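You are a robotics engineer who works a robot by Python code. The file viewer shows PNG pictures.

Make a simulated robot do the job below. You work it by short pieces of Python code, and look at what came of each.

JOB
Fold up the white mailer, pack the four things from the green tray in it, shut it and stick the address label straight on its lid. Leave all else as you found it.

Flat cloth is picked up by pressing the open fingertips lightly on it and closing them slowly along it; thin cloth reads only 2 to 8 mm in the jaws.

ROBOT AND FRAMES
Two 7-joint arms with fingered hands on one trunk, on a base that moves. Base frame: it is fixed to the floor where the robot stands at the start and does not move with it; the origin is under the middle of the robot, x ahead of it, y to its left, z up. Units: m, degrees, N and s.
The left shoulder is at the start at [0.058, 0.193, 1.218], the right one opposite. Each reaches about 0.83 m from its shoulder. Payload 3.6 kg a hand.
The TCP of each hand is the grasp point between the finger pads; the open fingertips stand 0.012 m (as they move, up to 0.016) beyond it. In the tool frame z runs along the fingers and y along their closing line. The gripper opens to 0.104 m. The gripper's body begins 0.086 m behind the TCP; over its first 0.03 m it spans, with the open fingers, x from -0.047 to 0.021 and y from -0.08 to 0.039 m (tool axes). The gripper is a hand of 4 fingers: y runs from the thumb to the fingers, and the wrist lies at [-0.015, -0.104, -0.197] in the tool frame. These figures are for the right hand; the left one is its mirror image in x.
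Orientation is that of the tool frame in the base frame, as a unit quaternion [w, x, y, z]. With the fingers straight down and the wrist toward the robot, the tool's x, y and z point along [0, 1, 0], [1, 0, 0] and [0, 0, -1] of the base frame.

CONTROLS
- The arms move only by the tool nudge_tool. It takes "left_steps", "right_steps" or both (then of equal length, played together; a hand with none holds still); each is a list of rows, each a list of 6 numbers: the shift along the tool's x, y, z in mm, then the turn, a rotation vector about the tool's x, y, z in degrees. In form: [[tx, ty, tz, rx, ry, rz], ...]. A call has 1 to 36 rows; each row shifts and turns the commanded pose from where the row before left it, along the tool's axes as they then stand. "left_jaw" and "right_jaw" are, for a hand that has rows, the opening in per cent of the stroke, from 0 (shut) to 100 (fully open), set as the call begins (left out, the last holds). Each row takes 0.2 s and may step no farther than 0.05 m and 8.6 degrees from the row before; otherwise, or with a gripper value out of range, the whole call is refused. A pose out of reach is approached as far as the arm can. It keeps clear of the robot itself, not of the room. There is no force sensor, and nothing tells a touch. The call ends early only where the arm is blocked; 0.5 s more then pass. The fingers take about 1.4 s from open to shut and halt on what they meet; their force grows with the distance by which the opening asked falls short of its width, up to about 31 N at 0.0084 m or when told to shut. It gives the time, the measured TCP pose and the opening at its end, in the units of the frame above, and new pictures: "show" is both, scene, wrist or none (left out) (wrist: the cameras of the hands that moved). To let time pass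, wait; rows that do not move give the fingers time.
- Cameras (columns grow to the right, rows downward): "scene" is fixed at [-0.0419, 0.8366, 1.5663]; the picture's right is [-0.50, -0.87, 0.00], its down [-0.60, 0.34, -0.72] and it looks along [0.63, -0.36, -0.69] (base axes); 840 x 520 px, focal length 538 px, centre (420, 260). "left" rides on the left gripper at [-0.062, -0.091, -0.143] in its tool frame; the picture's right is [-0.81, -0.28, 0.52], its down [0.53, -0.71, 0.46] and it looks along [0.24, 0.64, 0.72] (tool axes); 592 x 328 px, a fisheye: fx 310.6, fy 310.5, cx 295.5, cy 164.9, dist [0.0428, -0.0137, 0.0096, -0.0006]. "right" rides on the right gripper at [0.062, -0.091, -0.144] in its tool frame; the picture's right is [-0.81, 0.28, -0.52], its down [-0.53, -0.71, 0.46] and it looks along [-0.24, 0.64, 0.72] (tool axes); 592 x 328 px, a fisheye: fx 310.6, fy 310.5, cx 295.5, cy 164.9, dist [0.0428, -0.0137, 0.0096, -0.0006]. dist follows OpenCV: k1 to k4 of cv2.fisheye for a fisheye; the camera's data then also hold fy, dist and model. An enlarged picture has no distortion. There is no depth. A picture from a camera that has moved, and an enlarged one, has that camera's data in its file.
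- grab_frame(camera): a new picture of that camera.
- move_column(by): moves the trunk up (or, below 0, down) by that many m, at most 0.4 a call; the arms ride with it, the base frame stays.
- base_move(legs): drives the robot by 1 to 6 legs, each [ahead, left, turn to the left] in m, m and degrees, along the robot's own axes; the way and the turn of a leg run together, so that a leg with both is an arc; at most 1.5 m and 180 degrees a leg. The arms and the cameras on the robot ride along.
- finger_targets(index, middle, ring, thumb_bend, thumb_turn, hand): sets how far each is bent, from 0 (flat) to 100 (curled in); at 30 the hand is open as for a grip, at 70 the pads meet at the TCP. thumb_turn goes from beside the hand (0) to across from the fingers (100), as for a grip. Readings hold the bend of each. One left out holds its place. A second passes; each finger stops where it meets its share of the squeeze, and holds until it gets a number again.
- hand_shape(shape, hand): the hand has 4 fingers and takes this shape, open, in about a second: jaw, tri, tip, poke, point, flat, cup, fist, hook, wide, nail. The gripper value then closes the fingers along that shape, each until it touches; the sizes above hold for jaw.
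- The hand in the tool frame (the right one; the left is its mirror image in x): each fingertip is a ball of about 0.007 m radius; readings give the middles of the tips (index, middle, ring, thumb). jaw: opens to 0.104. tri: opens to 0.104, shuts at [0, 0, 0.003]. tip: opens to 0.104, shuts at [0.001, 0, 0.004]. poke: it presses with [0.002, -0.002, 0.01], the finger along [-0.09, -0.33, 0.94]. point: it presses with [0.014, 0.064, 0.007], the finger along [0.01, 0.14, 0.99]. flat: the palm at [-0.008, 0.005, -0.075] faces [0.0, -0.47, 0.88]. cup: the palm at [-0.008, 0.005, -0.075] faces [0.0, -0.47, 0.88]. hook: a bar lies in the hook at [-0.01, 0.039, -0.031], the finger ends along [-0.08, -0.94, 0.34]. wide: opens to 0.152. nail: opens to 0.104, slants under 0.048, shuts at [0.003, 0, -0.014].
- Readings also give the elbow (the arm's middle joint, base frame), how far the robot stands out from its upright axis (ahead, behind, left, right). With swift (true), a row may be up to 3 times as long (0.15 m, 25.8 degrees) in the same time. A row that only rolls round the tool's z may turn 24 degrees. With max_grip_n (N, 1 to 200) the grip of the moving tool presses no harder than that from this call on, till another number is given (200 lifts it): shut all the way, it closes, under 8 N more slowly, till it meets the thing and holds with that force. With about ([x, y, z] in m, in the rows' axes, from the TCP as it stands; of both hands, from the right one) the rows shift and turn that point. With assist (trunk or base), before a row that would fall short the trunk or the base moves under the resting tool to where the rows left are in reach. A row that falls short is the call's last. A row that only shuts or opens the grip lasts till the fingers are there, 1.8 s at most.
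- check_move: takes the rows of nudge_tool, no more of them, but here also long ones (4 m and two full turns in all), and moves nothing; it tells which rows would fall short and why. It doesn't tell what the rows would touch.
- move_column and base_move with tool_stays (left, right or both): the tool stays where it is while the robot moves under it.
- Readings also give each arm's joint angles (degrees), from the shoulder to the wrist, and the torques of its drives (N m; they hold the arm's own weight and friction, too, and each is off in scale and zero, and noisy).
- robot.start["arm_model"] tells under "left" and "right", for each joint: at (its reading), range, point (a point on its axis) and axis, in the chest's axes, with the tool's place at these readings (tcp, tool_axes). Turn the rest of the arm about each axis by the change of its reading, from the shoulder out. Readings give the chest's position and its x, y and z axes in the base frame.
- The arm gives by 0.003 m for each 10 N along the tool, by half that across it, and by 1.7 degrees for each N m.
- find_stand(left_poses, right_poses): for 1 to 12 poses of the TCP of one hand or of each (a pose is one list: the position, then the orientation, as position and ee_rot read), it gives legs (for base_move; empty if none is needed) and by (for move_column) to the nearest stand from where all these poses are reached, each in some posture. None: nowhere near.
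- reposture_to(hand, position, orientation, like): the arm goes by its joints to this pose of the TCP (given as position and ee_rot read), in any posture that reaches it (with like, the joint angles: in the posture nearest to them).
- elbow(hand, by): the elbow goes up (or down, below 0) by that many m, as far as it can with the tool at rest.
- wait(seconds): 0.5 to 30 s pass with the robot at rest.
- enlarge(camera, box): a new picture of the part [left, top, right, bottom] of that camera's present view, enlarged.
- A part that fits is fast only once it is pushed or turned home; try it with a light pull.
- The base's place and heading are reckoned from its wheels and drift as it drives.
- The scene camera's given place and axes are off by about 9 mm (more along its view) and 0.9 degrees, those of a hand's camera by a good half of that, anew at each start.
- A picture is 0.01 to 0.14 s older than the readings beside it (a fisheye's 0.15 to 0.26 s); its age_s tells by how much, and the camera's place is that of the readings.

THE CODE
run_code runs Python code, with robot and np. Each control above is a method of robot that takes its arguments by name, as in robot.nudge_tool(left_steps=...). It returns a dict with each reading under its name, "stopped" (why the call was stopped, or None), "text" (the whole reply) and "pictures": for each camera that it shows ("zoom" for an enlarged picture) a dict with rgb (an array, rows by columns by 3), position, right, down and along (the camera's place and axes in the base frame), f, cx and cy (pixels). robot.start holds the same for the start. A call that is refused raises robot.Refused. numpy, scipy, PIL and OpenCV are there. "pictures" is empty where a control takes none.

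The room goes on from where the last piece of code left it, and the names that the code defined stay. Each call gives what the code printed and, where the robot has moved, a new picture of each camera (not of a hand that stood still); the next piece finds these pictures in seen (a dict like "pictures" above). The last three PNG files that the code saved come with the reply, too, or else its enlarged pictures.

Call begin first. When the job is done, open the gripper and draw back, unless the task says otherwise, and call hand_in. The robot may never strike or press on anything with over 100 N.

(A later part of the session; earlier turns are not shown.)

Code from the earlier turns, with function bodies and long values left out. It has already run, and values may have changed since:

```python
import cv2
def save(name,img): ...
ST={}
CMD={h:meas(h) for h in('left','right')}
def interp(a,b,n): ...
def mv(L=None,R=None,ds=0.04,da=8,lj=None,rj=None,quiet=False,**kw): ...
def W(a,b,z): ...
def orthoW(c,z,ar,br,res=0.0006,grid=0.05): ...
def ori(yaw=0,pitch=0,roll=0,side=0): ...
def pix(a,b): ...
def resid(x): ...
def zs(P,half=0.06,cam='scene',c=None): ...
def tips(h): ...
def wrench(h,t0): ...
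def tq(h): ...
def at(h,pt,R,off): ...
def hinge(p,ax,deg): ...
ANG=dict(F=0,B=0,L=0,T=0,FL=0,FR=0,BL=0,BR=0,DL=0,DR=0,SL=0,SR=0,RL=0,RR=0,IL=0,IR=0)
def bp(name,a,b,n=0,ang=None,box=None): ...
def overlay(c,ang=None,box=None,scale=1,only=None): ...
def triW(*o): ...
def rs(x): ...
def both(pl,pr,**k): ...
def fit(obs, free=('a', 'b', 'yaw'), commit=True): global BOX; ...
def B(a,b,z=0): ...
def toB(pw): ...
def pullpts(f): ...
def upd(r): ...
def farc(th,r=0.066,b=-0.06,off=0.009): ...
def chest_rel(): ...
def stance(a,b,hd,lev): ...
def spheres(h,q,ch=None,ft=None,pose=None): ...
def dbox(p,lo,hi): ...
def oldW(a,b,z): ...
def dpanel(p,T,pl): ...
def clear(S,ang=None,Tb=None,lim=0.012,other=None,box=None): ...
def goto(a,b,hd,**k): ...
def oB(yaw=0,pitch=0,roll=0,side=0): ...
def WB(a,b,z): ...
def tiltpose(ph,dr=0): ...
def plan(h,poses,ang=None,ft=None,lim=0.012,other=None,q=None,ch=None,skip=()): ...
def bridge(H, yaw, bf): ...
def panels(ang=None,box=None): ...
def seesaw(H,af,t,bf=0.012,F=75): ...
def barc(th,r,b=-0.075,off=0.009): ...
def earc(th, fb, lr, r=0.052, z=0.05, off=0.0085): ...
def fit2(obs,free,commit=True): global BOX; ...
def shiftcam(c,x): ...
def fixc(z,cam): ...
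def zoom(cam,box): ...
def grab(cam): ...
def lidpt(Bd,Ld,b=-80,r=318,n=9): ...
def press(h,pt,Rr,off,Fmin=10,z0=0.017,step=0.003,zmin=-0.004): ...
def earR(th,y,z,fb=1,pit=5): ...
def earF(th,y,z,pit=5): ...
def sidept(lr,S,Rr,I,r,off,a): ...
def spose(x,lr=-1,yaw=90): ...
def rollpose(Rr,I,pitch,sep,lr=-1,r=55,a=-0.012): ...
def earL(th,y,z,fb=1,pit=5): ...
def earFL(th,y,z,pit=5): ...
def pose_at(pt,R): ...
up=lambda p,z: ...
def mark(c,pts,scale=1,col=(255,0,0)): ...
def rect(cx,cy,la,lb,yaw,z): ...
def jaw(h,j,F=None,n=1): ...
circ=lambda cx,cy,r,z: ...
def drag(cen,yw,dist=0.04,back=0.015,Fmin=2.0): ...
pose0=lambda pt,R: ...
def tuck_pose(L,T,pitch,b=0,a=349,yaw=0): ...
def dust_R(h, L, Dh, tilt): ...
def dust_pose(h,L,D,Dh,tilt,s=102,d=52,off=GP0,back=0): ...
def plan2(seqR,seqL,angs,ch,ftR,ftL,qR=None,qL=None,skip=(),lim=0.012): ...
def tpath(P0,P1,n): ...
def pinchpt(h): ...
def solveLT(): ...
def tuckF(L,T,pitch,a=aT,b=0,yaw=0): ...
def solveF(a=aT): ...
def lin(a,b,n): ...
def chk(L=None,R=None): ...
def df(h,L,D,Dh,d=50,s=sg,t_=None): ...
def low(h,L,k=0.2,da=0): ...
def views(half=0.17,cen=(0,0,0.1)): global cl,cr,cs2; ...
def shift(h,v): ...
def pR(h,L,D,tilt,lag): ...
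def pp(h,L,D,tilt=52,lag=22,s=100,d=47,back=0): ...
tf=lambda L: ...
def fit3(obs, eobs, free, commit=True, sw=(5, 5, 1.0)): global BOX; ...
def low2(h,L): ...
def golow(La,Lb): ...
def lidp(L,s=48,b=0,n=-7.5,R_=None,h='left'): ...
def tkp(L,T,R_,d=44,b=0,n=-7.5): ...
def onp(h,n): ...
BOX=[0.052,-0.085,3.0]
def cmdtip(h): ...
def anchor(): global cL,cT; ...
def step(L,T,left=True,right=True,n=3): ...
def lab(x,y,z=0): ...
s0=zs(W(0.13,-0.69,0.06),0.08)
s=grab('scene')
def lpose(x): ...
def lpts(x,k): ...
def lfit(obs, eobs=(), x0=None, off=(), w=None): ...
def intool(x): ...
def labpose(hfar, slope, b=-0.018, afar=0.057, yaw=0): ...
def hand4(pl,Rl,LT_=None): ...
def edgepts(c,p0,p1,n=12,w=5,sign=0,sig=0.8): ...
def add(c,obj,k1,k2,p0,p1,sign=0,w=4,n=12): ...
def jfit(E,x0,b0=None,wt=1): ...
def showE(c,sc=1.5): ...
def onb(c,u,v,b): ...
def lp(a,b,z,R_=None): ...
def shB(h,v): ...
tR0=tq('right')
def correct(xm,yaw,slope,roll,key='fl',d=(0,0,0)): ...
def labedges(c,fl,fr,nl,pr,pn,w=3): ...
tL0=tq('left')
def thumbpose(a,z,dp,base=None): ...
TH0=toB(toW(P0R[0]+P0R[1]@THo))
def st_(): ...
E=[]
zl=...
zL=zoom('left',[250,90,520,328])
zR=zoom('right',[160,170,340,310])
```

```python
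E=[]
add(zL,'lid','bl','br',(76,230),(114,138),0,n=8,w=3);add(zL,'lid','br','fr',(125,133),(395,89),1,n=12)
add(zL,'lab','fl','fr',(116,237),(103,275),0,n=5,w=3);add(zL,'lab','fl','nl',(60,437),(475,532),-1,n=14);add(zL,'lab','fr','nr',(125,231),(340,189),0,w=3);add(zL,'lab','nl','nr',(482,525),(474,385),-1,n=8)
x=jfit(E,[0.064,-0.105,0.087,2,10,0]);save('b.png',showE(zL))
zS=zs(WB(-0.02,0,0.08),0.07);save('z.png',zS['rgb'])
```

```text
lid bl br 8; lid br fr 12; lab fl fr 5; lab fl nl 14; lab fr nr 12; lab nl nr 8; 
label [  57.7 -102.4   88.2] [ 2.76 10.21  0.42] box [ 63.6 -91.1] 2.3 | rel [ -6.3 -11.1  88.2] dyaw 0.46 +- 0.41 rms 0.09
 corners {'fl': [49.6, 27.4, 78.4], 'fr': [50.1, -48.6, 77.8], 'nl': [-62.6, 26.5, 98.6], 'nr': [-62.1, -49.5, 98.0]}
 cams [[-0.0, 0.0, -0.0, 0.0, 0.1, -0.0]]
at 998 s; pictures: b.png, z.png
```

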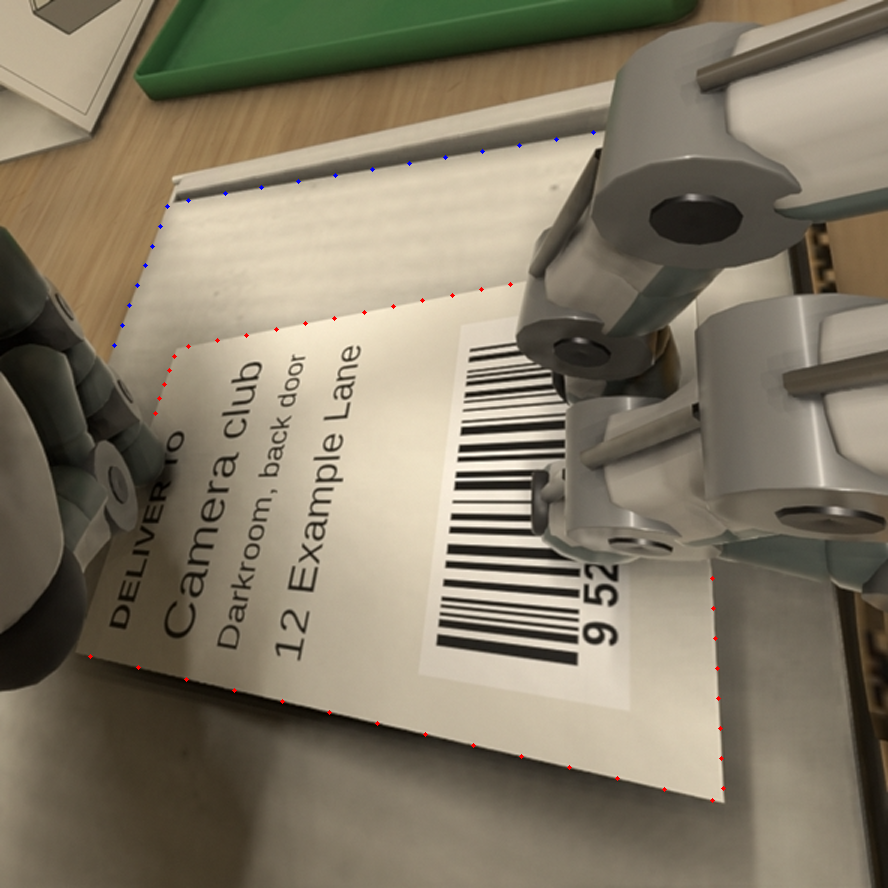

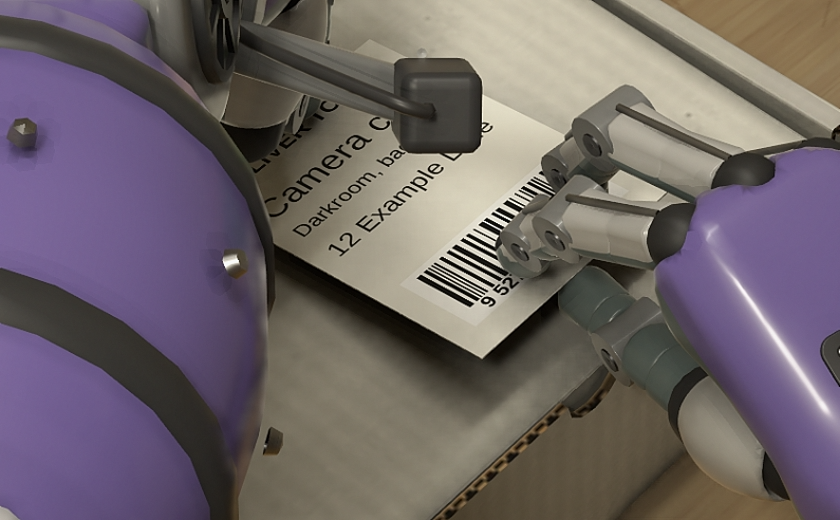

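```python
mv(L=lp(0.045,-0.013,0.092),ds=0.003,quiet=True);st_()
mv(R=interp(CMD['right'],thumbpose(-0.0565,0.0895,18),6),quiet=True);st_()
zL=zoom('left',[250,90,520,328]);save('zl.png',zL['rgb'])
zR=zoom('right',[160,170,340,310]);save('zr.png',zR['rgb'])
```

```text
R [-65.9 -12.5  89.3] L [ 48.4 -16.9  93.1] FL [ 0.5 -0.   0.1] FR [ 1.8 -1.2 -0.4]
R [-56.4 -12.7  89.2] L [ 48.2 -17.   92.9] FL [ 0.9 -0.6 -0.6] FR [ 0.9 -1.2 -0.4]
at 1001 s; pictures: scene, right, left, zl.png, zr.png
```

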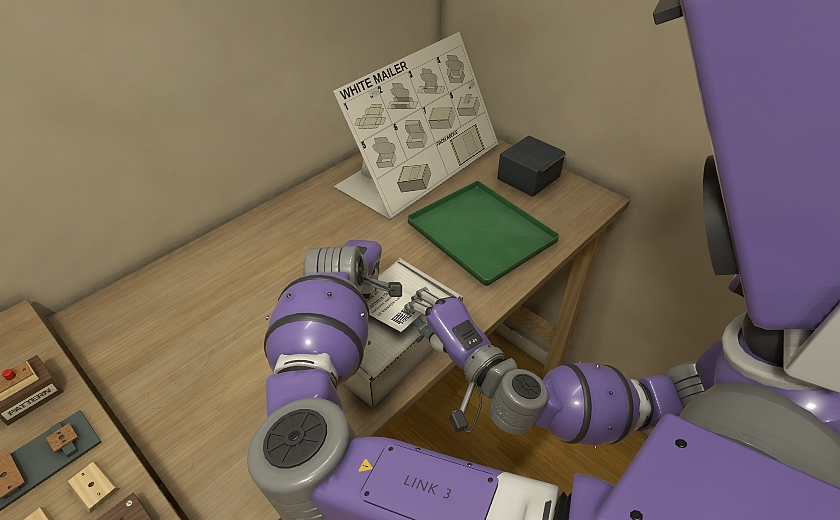

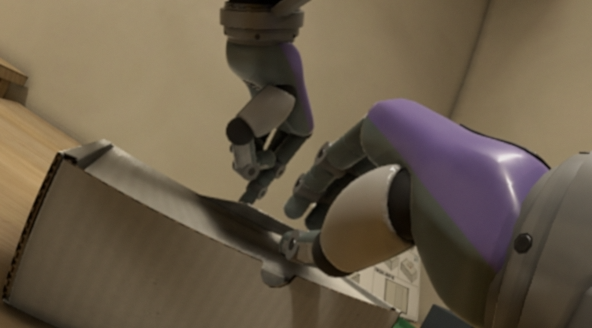

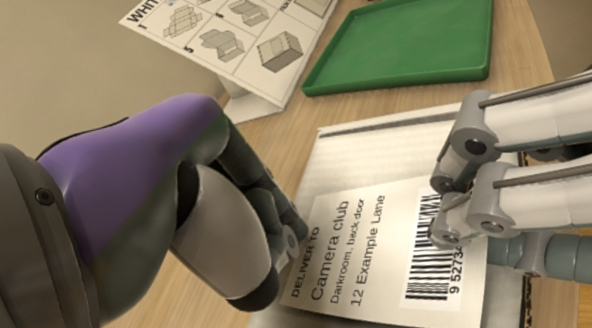

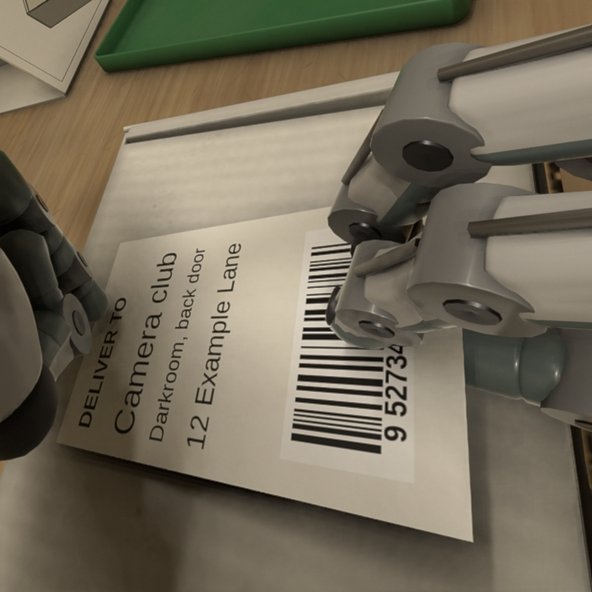

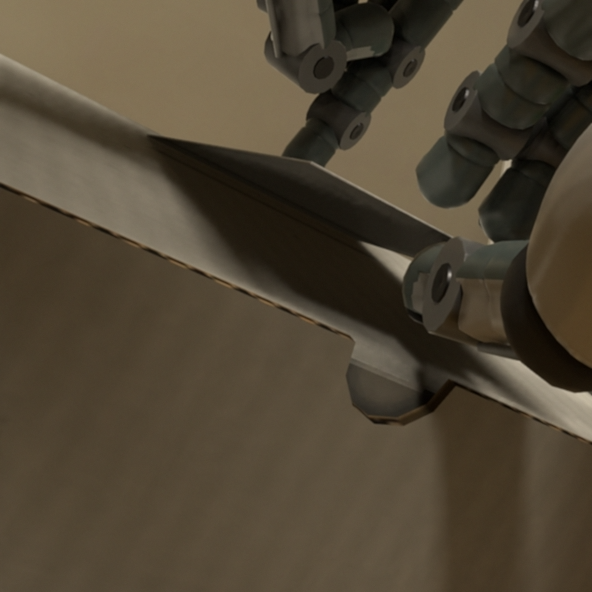

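```python
E=[]
add(zL,'lid','bl','br',(84,242),(122,150),0,n=8,w=3);add(zL,'lid','br','fr',(133,142),(380,105),1,n=12)
labedges(zL,(56,443),(120,243),(473,542),(325,208),(465,375))
x=jfit(E,[0.064,-0.105,0.087,2,10,0]);save('b.png',showE(zL))
print(np.round([toB(t)*1000 for t in tips('right')],1),ST['right_bend'])
```

```text
lid bl br 8; lid br fr 12; lab fl fr 9; lab fl nl 12; lab fr nr 12; lab nl nr 6; 
label [  62.2 -100.3   86.5] [ 2.86 10.07  0.42] box [ 62.5 -87.5] 2.26 | rel [ -0.9 -12.8  86.5] dyaw 0.60 +- 0.40 rms 0.14
 corners {'fl': [54.9, 25.8, 76.8], 'fr': [55.6, -50.2, 76.2], 'nl': [-57.4, 24.6, 96.7], 'nr': [-56.7, -51.4, 96.2]}
 cams [[-0.0, 0.0, -0.0, 0.0, 0.1, 0.0]]
[[ -42.1  -10.4  108.7]
 [ -44.9  -28.   108.2]
 [-116.3  -27.3  127.4]
 [ -56.4  -12.7   89.2]] [62.0, 62.0, 100.0, 72.0, 100.0]
at 1001 s; pictures: b.png
```

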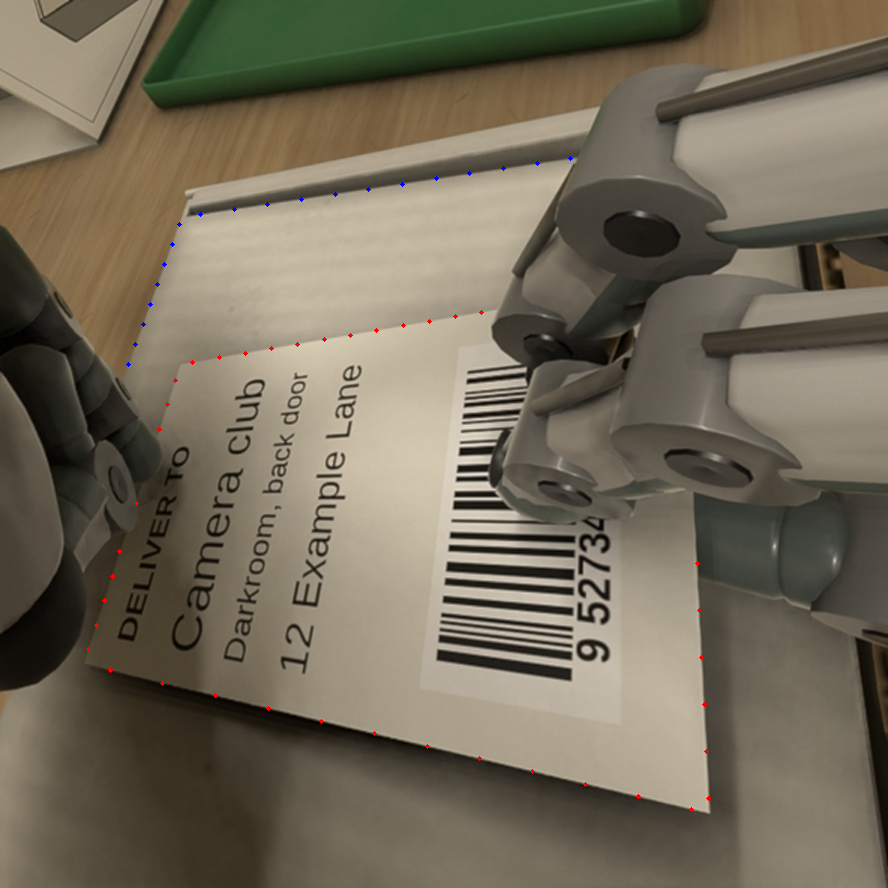

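```python
TH0[1]+=0.0009
mv(R=interp(CMD['right'],thumbpose(-0.0525,0.0895,18),4),quiet=True);st_()
zL=zoom('left',[250,90,520,328]);save('zl0.png',zL['rgb'])
mv(L=lp(0.0425,-0.0115,0.092),quiet=True);tL0=tq('left');st_()
for zl in np.arange(0.088,0.079,-0.001):
    mv(L=lp(0.0425,-0.0115,zl),quiet=True);print(round(zl*1000,1),end=' ');st_()
    if wrench('left',tL0)[2]>6: break
zL=zoom('left',[250,90,520,328]);save('zl.png',zL['rgb'])
```

```text
R [-52.4 -10.4  88.3] L [ 48.3 -16.9  92.9] FL [ 0.9 -0.6 -0.4] FR [ 0.9 -1.3 -0.4]
R [-52.5 -10.4  88.2] L [ 43.8 -15.2  93.2] FL [0. 0. 0.] FR [ 1.6 -1.2 -0.6]
88.0 R [-52.6 -10.3  88.1] L [ 43.4 -15.6  88.1] FL [-1.3  1.   0.6] FR [ 1.2 -1.2 -0.6]
87.0 R [-52.6 -10.3  88.1] L [ 45.2 -14.6  87.6] FL [-0.1  0.4  0.7] FR [ 1.4 -1.2 -0.8]
86.0 R [-52.7 -10.3  88.1] L [ 42.2 -13.3  87.3] FL [0.1 0.  1.2] FR [ 1.7 -1.1 -0.6]
85.0 R [-52.7 -10.4  88. ] L [ 42.5 -13.5  86.6] FL [-0.6  0.6  3.6] FR [ 1.2 -1.1 -1. ]
84.0 R [-52.7 -10.8  86.7] L [ 43.3 -15.8  87.2] FL [-0.6  0.6  5.6] FR [ 1.5 -1.2 -1.3]
83.0 R [-52.7 -10.8  86.7] L [ 43.1 -14.3  85.4] FL [-0.6  0.5  6.7] FR [ 1.6 -1.1 -1.4]
at 1006 s; pictures: scene, right, left, zl0.png, zl.png
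```

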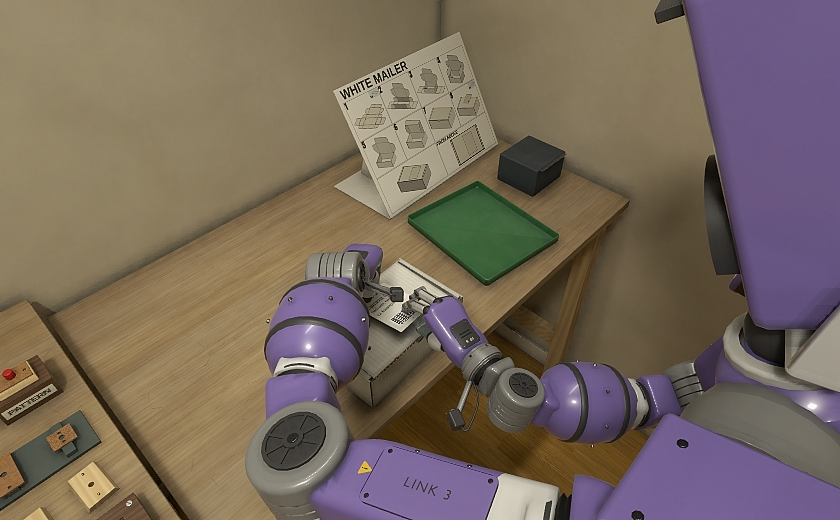

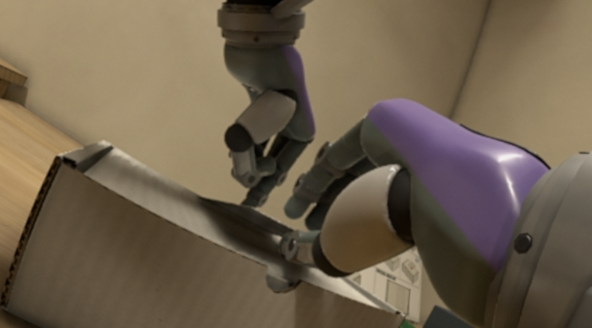

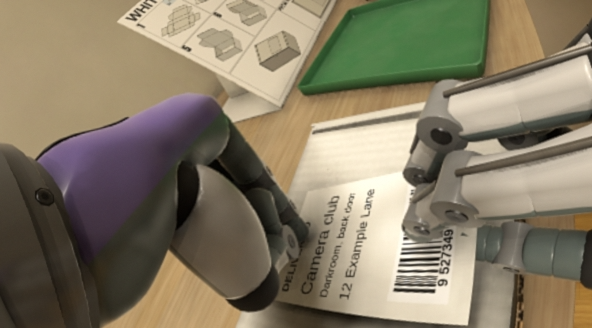

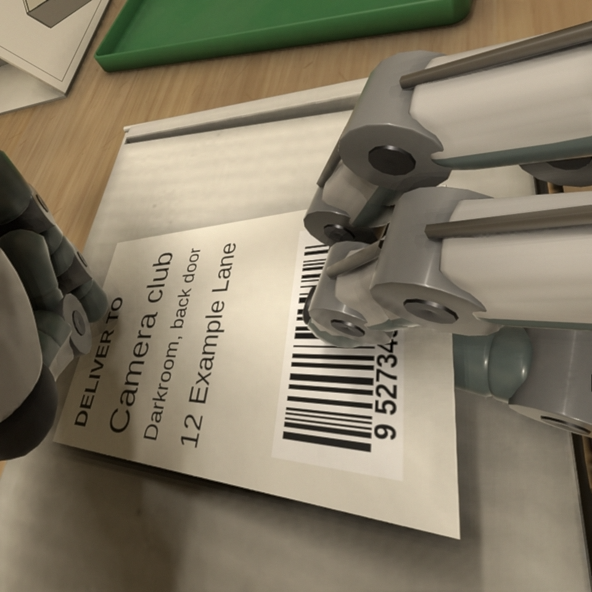

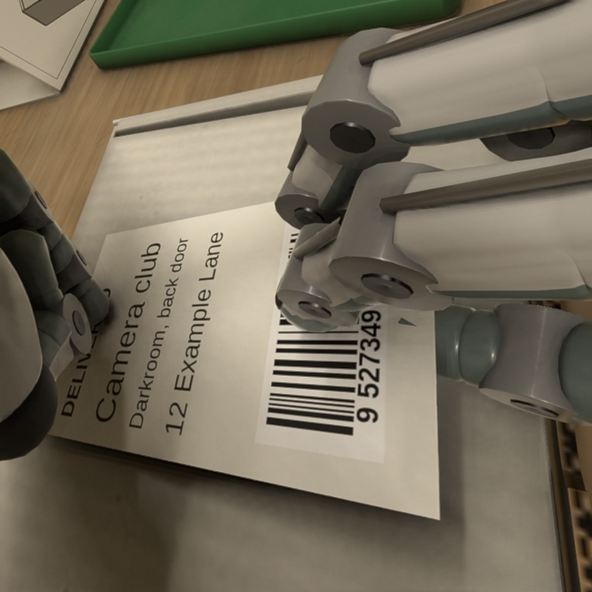

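```python
E=[]
add(zL,'lid','bl','br',(76,228),(112,140),0,n=8,w=3);add(zL,'lid','br','fr',(122,134),(305,105),1,n=12)
add(zL,'lab','fl','fr',(105,239),(95,268),0,n=5,w=3);add(zL,'lab','fl','nl',(60,437),(432,517),-1,n=14);add(zL,'lab','fr','nr',(114,233),(270,204),0,w=3);add(zL,'lab','nl','nr',(440,512),(437,385),-1,n=8)
x=jfit(E,[0.064,-0.105,0.087,2,10,0])
if abs(x[3]-x[8])<1.0:
  for a in(-0.056,-0.059,-0.062,-0.065,-0.068,-0.071):
    if wrench('left',tL0)[2]<7.5: zl-=0.0006
    mv(R=interp(CMD['right'],thumbpose(a,0.0895,18),2),L=interp(CMD['left'],lp(0.0425,-0.0115,zl),2),quiet=True);print(round(zl*1000,1),end=' ');st_()
  zL=zoom('left',[250,90,520,328]);save('zl.png',zL['rgb'])
  zR=zoom('right',[160,170,340,310]);save('zr.png',zR['rgb'])
```

```text
lid bl br 8; lid br fr 12; lab fl fr 5; lab fl nl 14; lab fr nr 12; lab nl nr 8; 
label [  62.5 -101.2   88.2] [ 3.04 10.14  0.23] box [ 64.6 -90.5] 2.37 | rel [ -2.6 -10.6  88.2] dyaw 0.67 +- 0.43 rms 0.09
 corners {'fl': [53.1, 28.0, 78.3], 'fr': [54.0, -48.0, 78.0], 'nl': [-59.1, 26.7, 98.3], 'nr': [-58.3, -49.3, 98.0]}
 cams [[0.0, -0.0, -0.0, 0.0, 0.1, -0.0]]
82.4 R [-56.4 -12.   88.1] L [ 42.8 -13.9  85.2] FL [-1.3  1.3  6.7] FR [ 1.5 -1.1 -1.4]
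81.8 R [-59.1 -12.5  87.5] L [ 43.5 -14.5  84.9] FL [-0.9  0.9  6.7] FR [ 2.3 -1.1 -1.6]
81.2 R [-61.1 -12.8  87.7] L [ 45.5 -18.6  86.6] FL [0.1 1.8 7.7] FR [ 1.9 -1.2 -1.3]
81.2 R [-65.  -12.8  87.7] L [ 44.8 -18.5  85.2] FL [1.1 0.6 7.5] FR [ 1.9 -1.  -1.3]
81.2 R [-67.4 -13.5  89. ] L [ 42.4 -14.6  85.2] FL [-0.7  0.5  4.6] FR [ 2.  -1.2 -0.5]
80.6 R [-68.9 -12.6  87.8] L [ 41.  -14.6  84.8] FL [-0.2  0.5  5. ] FR [ 3.7 -0.9 -1.1]
at 1012 s; pictures: scene, right, left, zl.png, zr.png
```

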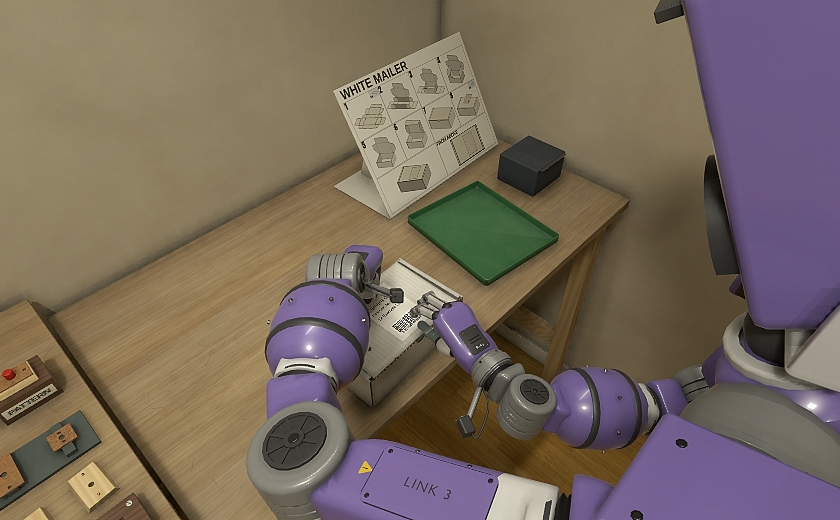

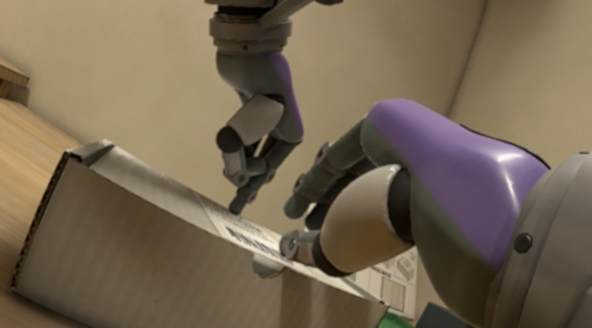

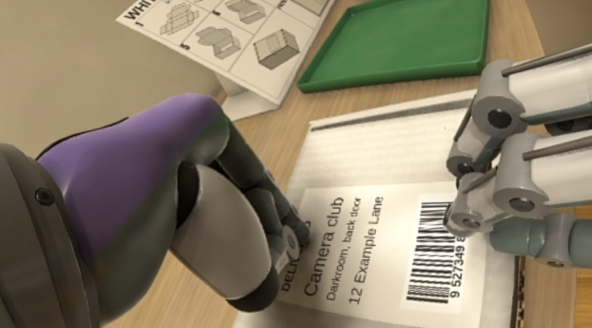

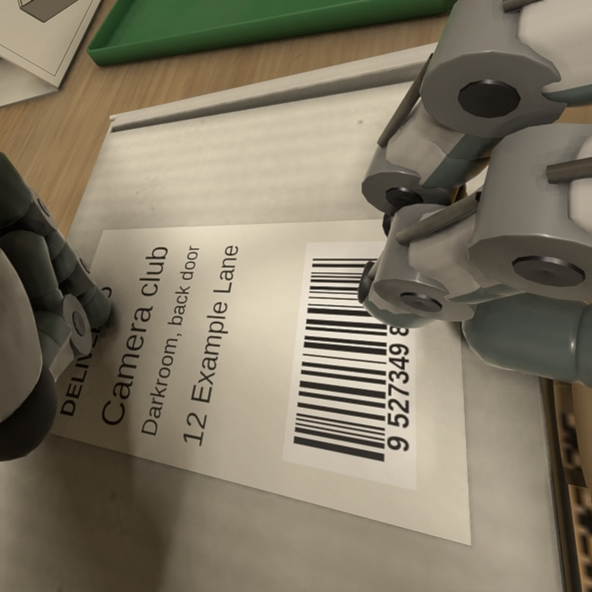

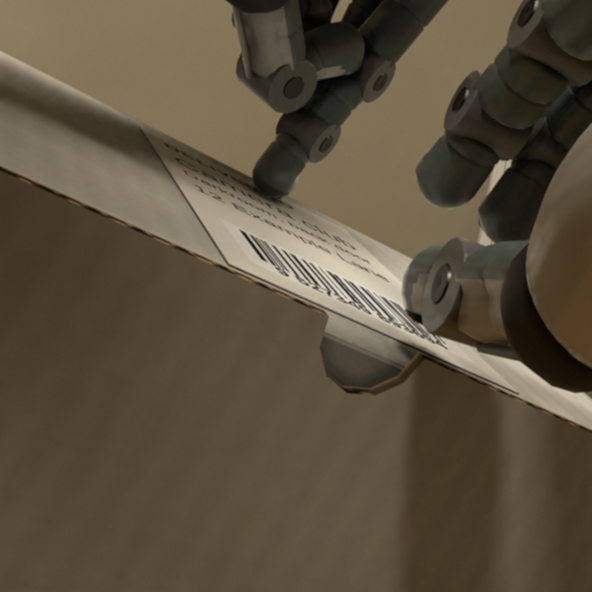

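```python
mv(R=[shB('right',[-0.004,0,0.015]),shB('right',[-0.04,-0.06,0.05])],ds=0.015)
st_()
mv(L=lp(0.0425,-0.0115,0.10),ds=0.005,quiet=True)
mv(L=lp(0.05,0.03,0.15),ds=0.02)
c=grab('left');save('l.png',cv2.resize(c['rgb'],None,fx=2,fy=2,interpolation=cv2.INTER_CUBIC))
zL=zs(WB(0,-0.01,0.075),0.125,'left',c);save('zl.png',zL['rgb'])
save('o.png',orthoW(zL,0.074,(-0.03,0.15),(-0.22,0.04),0.0003,0))
```

```text
right W [-0.042  -0.1651  0.1449] err [ 2.   0.8 -2.4] [ 0.3  0.1 -0.2] w 0.0091 J [25.7, 17.9, -44.6, 127.7, -70.3, -62.5, 68.4]
R [-107.7  -72.4  137.8] L [ 42.8 -15.7  84.5] FL [-1.7  1.5  7.3] FR [ 4.  -0.9 -0.8]
left W [ 0.1119 -0.0581  0.1528] err [-1.  -2.8 -0.5] [-0.1 -0.  -0.3] w 0.0 J [107.2, 31.8, -82.4, 79.3, 87.6, -43.1, -9.7]
at 1016 s; pictures: scene, right, left, l.png, zl.png, o.png
```

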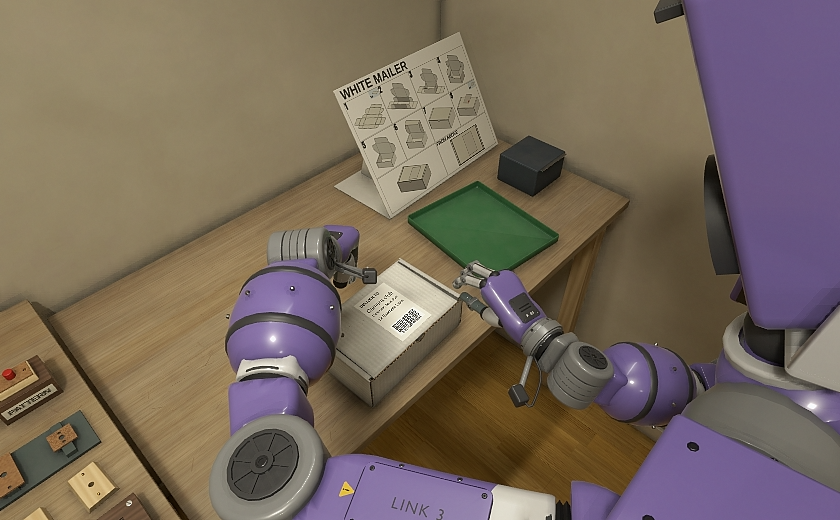

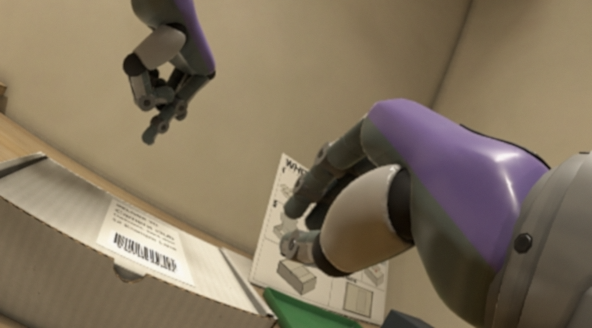

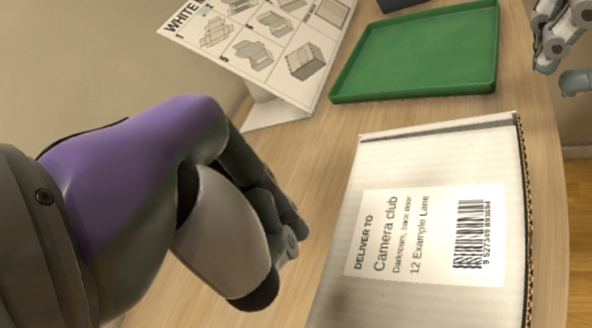

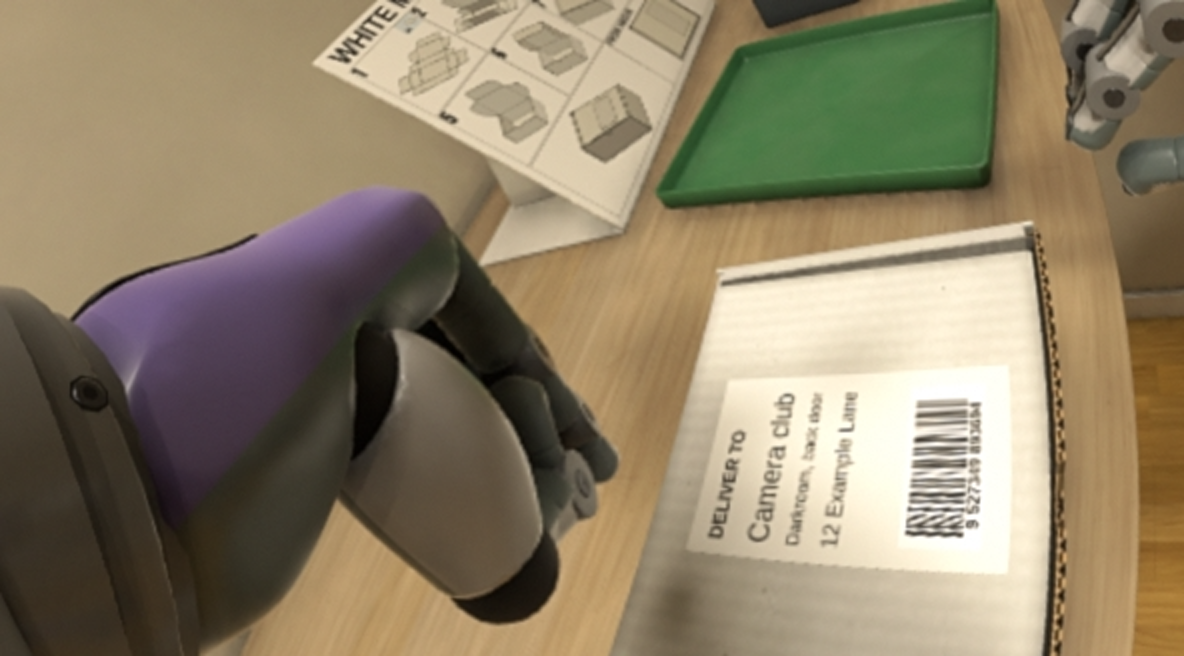

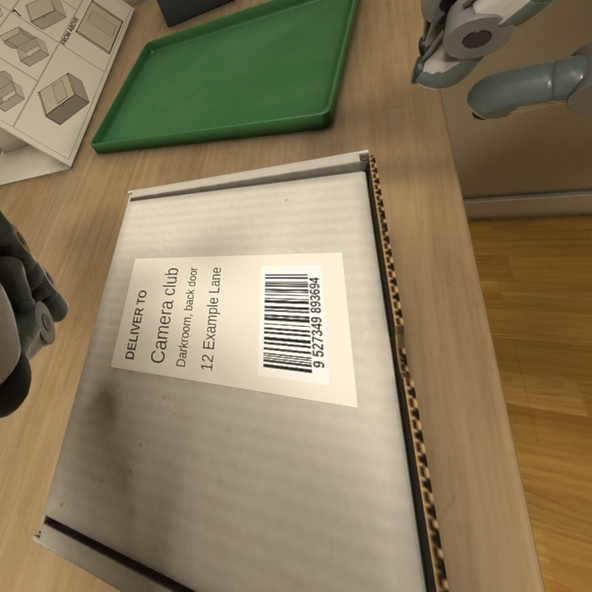

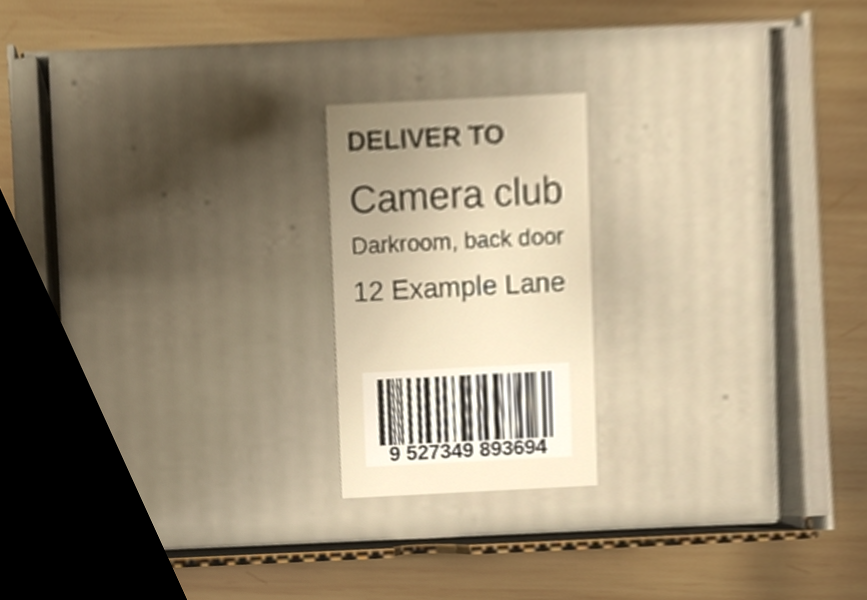

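```python
def zlid(a): return 0.0755-(0.0745-a)*0.026
def press(a,b,Fm=7.0):
    global tL0
    ca,cb=a-0.001,b+0.003;z0=zlid(a)
    mv(L=lp(ca,cb,z0+0.022),ds=0.025,quiet=True)
    mv(L=lp(ca,cb,z0+0.013),ds=0.005,quiet=True);tL0=tq('left')
    for dz in np.arange(0.009,-0.0021,-0.0015):
        mv(L=lp(ca,cb,z0+dz),quiet=True);F=wrench('left',tL0)
        if F[2]>Fm: break
    robot.wait(seconds=0.5)
    print((round(a*1000),round(b*1000)),'dz',round(dz*1000,1),'tip',np.round(toB(tips('left')[0])*1000,1),'F',np.round(F,1))
    mv(L=lp(ca,cb,z0+0.022),ds=0.006,quiet=True)
plan('left',[lp(a,b,0.08) for a,b in[(-0.048,0.018),(-0.048,-0.036),(0.044,-0.036)]],ANG,None,0.03,other=spheres('right',ST['right_joint angles']),skip=('-L','-F','-T','-B','-D','-I','-R','-S'))
for a,b in[(-0.002,-0.012),(0.021,-0.012),(-0.025,-0.012),(-0.048,-0.012)]: press(a,b)
zL=zs(WB(0,-0.01,0.075),0.09,'left');save('zl.png',zL['rgb'])
```

```text
l 0 [101, 40, -90, 103, 61, -36, 18]  {}
  l 1 [100, 31, -89, 99, 56, -39, 24]  {}
  l 2 [105, 22, -91, 72, 82, -33, -3]  {}
(-2, -12) dz 4.5 tip [ -2.1 -12.2  82.8] F [0.3 0.  7.6]
(21, -12) dz 3.0 tip [ 20.6 -11.   82.4] F [-0.5  1.2 10.3]
(-25, -12) dz 3.0 tip [-25.9 -11.8  81.9] F [ 0.7 -2.   8.5]
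(-48, -12) dz 3.0 tip [-48.6 -12.6  80.7] F [ 0.3 -0.3  9.3]
at 1040 s; pictures: scene, left, zl.png
```

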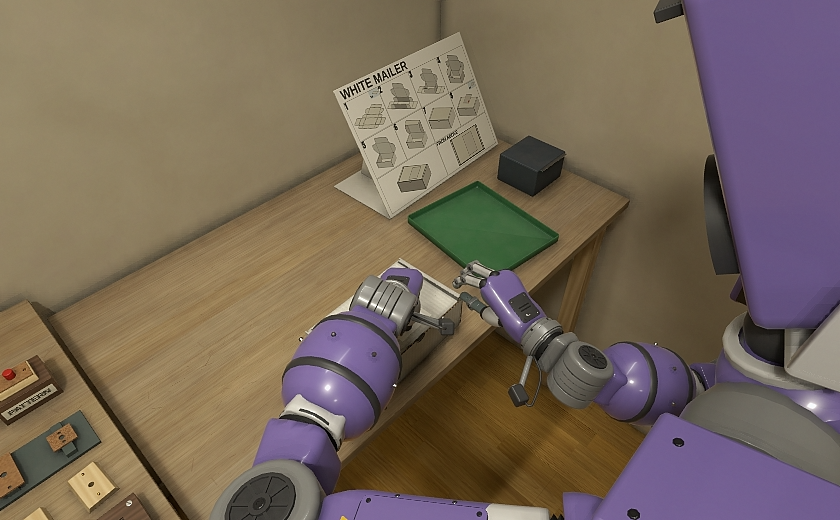

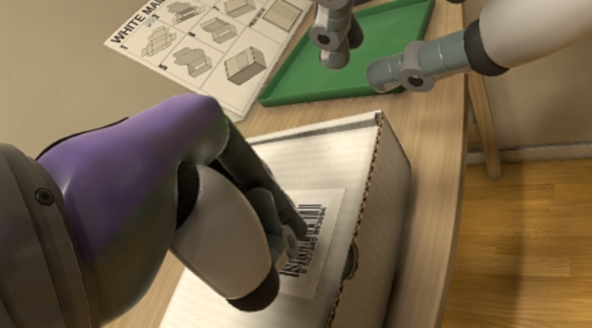

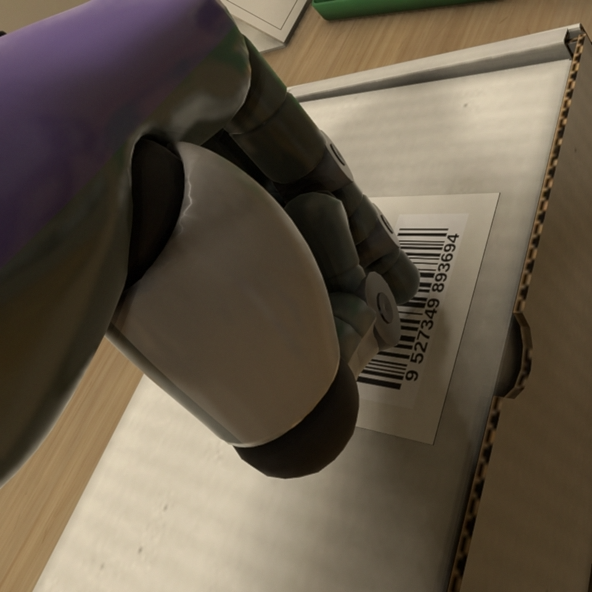

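```python
for a,b in[(-0.048,0.015),(-0.018,0.015),(0.013,0.015),(0.044,0.015),(0.044,-0.012),(0.044,-0.039),(0.013,-0.039),(-0.018,-0.039),(-0.048,-0.039)]: press(a,b,6.5)
mv(L=[lp(-0.03,-0.01,0.13),lp(0.05,0.03,0.15)],ds=0.025)
c=grab('left')
zL=zs(WB(0,-0.01,0.075),0.125,'left',c);save('zl.png',zL['rgb'])
save('o.png',orthoW(zL,0.074,(-0.03,0.15),(-0.22,0.04),0.0003,0))
```

```text
(-48, 15) dz 4.5 tip [-48.9  18.2  81.4] F [-0.6  1.9  7.1]
(-18, 15) dz 4.5 tip [-19.8  17.1  82.3] F [1.3 0.3 7. ]
(13, 15) dz 4.5 tip [10.7 17.2 83.3] F [-0.8 -0.6  8.4]
(44, 15) dz 4.5 tip [43.6 17.  84.1] F [-0.9  1.1  8.2]
(44, -12) dz 4.5 tip [ 42.  -11.6  84.6] F [-0.1 -0.1  8.3]
(44, -39) dz 4.5 tip [ 41.3 -38.9  83.2] F [ 0.2 -0.1  7.9]
(13, -39) dz 4.5 tip [  9.7 -34.6  84.3] F [0.9 1.6 8.1]
(-18, -39) dz 3.0 tip [-20.1 -38.5  82.3] F [ 1.3 -0.4  8.3]
(-48, -39) dz 6.0 tip [-49.4 -38.5  81.7] F [ 1.6 -0.5  7.4]
left W [ 0.112  -0.0528  0.1521] err [-2.5  2.3 -1.2] [-0.3  0.1 -0.3] w 0.0 J [109.5, 32.6, -86.6, 79.2, 91.0, -40.7, -10.6]
at 1090 s; pictures: scene, left, zl.png, o.png
```

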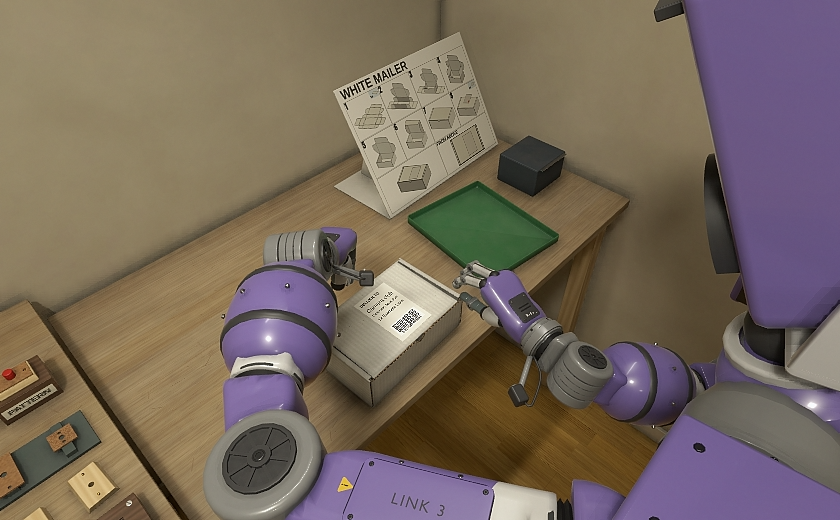

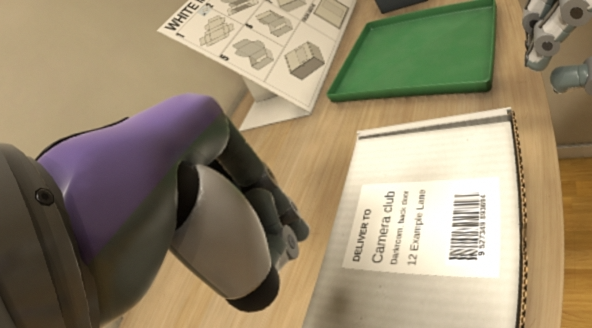

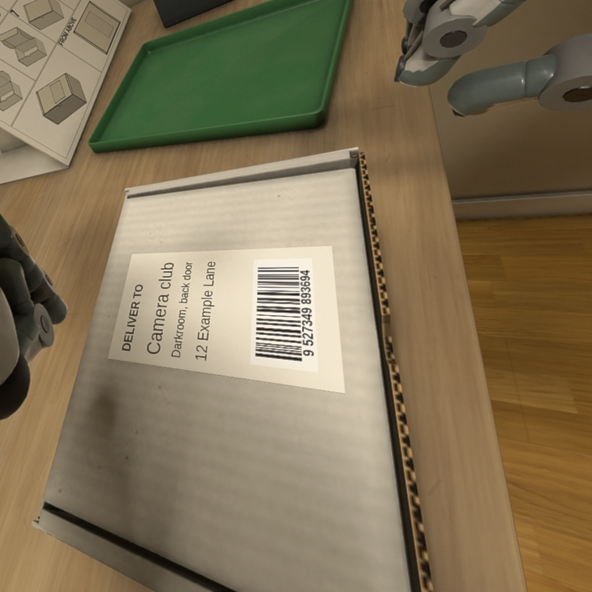

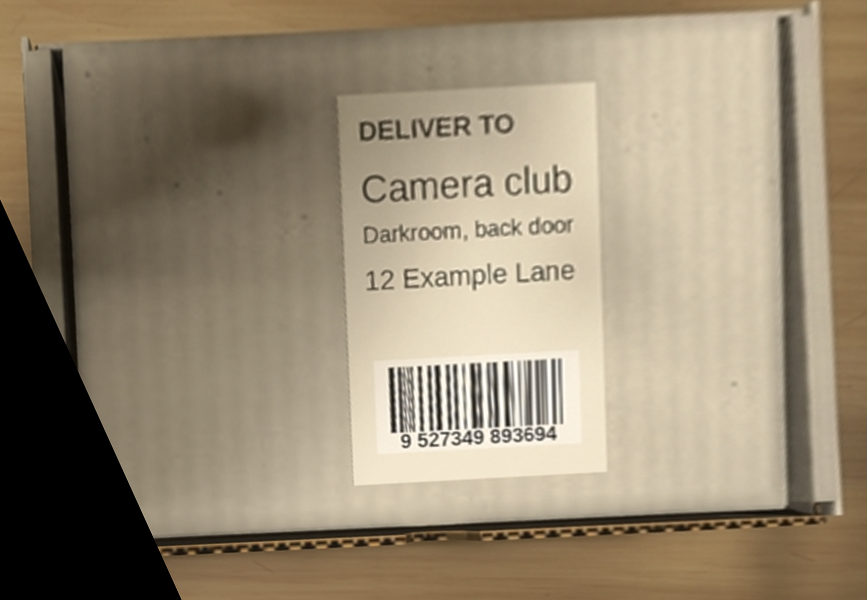

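```python
BOX[0]+=0.003;BOX[1]-=0.003;BOX[2]=2.5
a,b=-0.02,-0.009;z0=zlid(a)
mv(L=[lp(a,b,0.13),lp(a,b,z0+0.022)],ds=0.025,quiet=True);mv(L=lp(a,b,z0+0.012),ds=0.005,quiet=True);tL0=tq('left')
for dz in np.arange(0.010,0.004,-0.0007):
    mv(L=lp(a,b,z0+dz),quiet=True);F=wrench('left',tL0);print(round(dz*1000,1),np.round(F,1))
    if F[2]>2.3: break
z1=zs(WB(-0.03,-0.03,0.075),0.07,'left');save('z1.png',z1['rgb'])
for k in(0.002,0.004,0.006,0.008):
    mv(L=lp(a+k,b,z0+dz),quiet=True);print(k,np.round(toB(tips('left')[0])*1000,1),np.round(wrench('left',tL0),1))
z2=zs(WB(-0.03,-0.03,0.075),0.07,'left');save('z2.png',z2['rgb'])
mv(L=lp(a+0.008,b,z0+0.022),ds=0.006,quiet=True)
mv(L=[lp(-0.01,-0.01,0.13),lp(0.05,0.03,0.15)],ds=0.025)
zL=zs(WB(0,-0.01,0.075),0.125,'left')
save('o.png',orthoW(zL,0.074,(-0.03,0.15),(-0.22,0.04),0.0003,0))
```

```text
10.0 [-0.4 -0.3 -0.3]
9.3 [-0.5 -0.1  0.2]
8.6 [ 0.5 -0.9 -0.7]
7.9 [-0.7 -0.1  1.3]
7.2 [ 0.2 -1.5  2.4]
0.002 [-19.2  -8.5  82.4] [-1.6 -1.3  3.1]
0.004 [-17.9  -8.7  81.5] [-2.2 -0.1  3.6]
0.006 [-16.9 -11.   82.3] [-2.3 -0.5  4. ]
0.008 [-13.7 -11.3  81.5] [-1.6 -0.4  2.9]
left W [ 0.1134 -0.0573  0.1537] err [-3.5  0.3  0.4] [-0.3  0.1 -0.4] w 0.0 J [110.0, 32.2, -86.7, 79.0, 91.0, -40.9, -10.3]
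at 1099 s; pictures: scene, z1.png, z2.png, o.png
```

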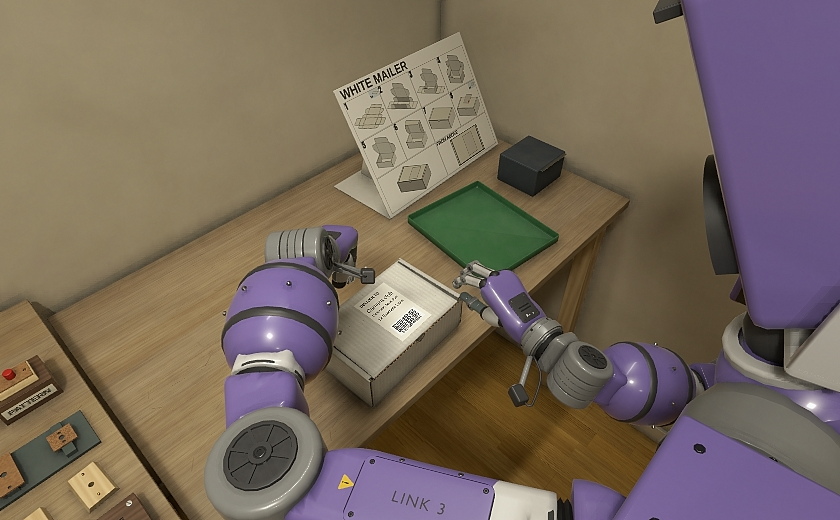

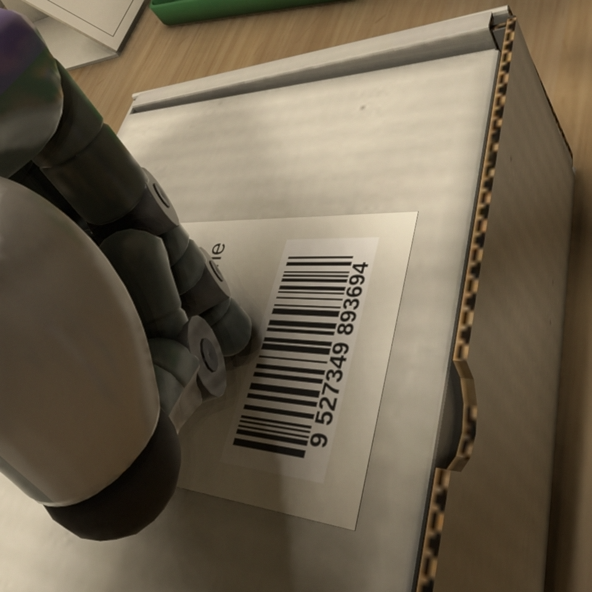

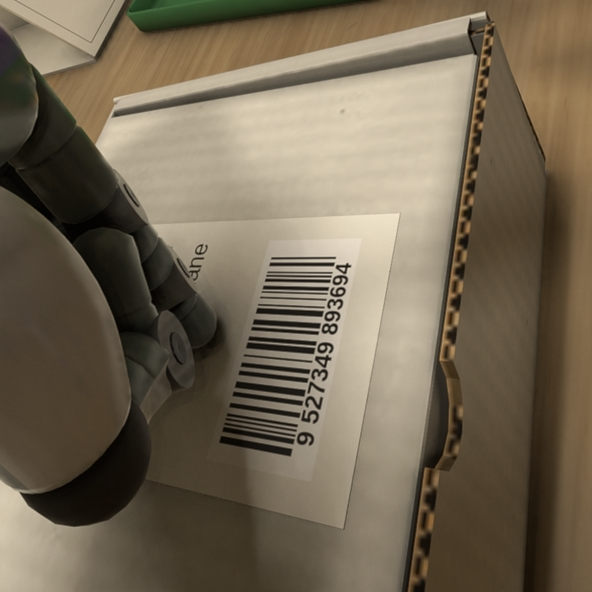

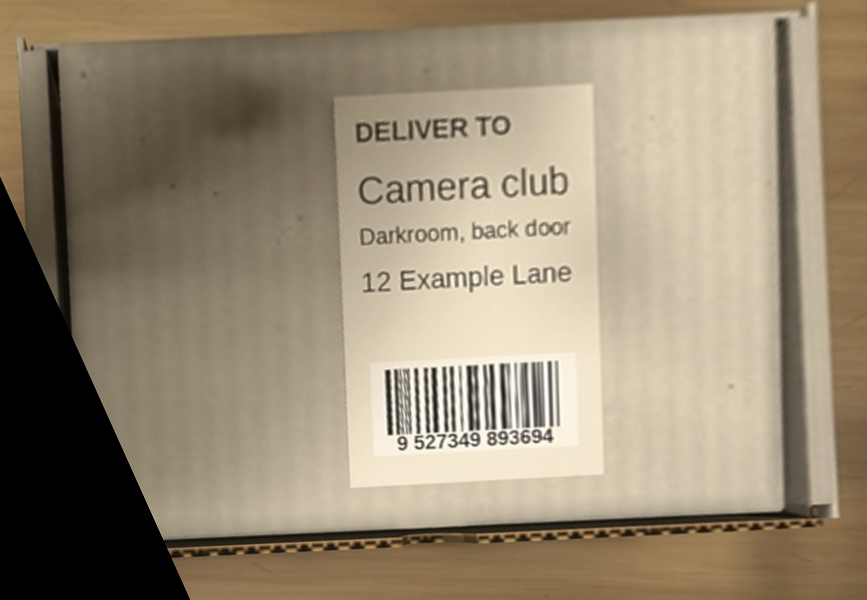

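```python
pL=(W(0.03,0.17,0.27),ori(-45,15));pR=(W(-0.03,-0.34,0.24),ori(0,50))
pl_=interp(CMD['left'],pL,8);pr_=interp(CMD['right'],pR,8)
chk(L=pl_,R=pr_)
plan2(pr_[3::4],pl_[3::4],[ANG]*2,None,None,None,lim=0.04)
mv(L=pl_,R=pr_)
upd(robot.hand_shape(shape='jaw',hand='left'));upd(robot.hand_shape(shape='jaw',hand='right'))
print(ST['left_width'],ST['right_width'],ST['left_shape'],ST['right_shape'])
robot.wait(seconds=2)
zS=zs(WB(0,0,0.06),0.13);save('z.png',zS['rgb'])
s=grab('scene');s0=robot.start['pictures']['scene']['rgb'];save('cmp.png',np.vstack([s0,s['rgb']]))
```

```text
right hand would fall short: row 6, 7, 8 (row 6: joint 4 at its end (1 is at the shoulder); short by 0.022 m and 1.0 degrees; the last pose is in reach with the trunk moved by 0.05 m; with assist the robot looks for a place from which the rows are in reach)
left fingertips at the last pose, as now bent (base frame): [[0.413, 0.82, 1.047], [0.402, 0.838, 1.094], [0.405, 0.854, 1.101], [0.397, 0.823, 1.088]]
right fingertips at the last pose, as now bent (base frame): [[0.525, 0.327, 1.029], [0.53, 0.311, 1.029], [0.471, 0.277, 1.057], [0.512, 0.317, 1.012]]
  r 0 [25, 36, -29, 142, -42, -60, 62] IKERR 0.002 {}
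  l 0 [113, 54, -84, 96, 95, -44, -11]  {}
  r 1 [15, 58, 0, 142, -13, -47, 67] IKERR 0.014 {}
  l 1 [116, 72, -78, 101, 108, -50, -22]  {}
STOPPED None
left err [ 34.5302 -46.465  -32.    ] [ 0.4153  1.0284 -2.1859] [112.7, 63.9, -79.3, 99.8, 101.4, -46.6, -16.4]
right err [-23.1868  61.8499 -37.1   ] [ 1.5498 -2.3168 -3.864 ] [25.1, 42.6, -24.3, 143.6, -34.7, -59.7, 63.3]
Traceback (most recent call last):
  File "code227", line 5, in <module>
    mv(L=pl_,R=pr_)
    ~~^^^^^^^^^^^^^
  File "code9", line 21, in mv
    sync(*seq); raise RuntimeError('stopped')
                ^^^^^^^^^^^^^^^^^^^^^^^^^^^^^
RuntimeError: stopped
at 1101 s; pictures: scene, right, left
```

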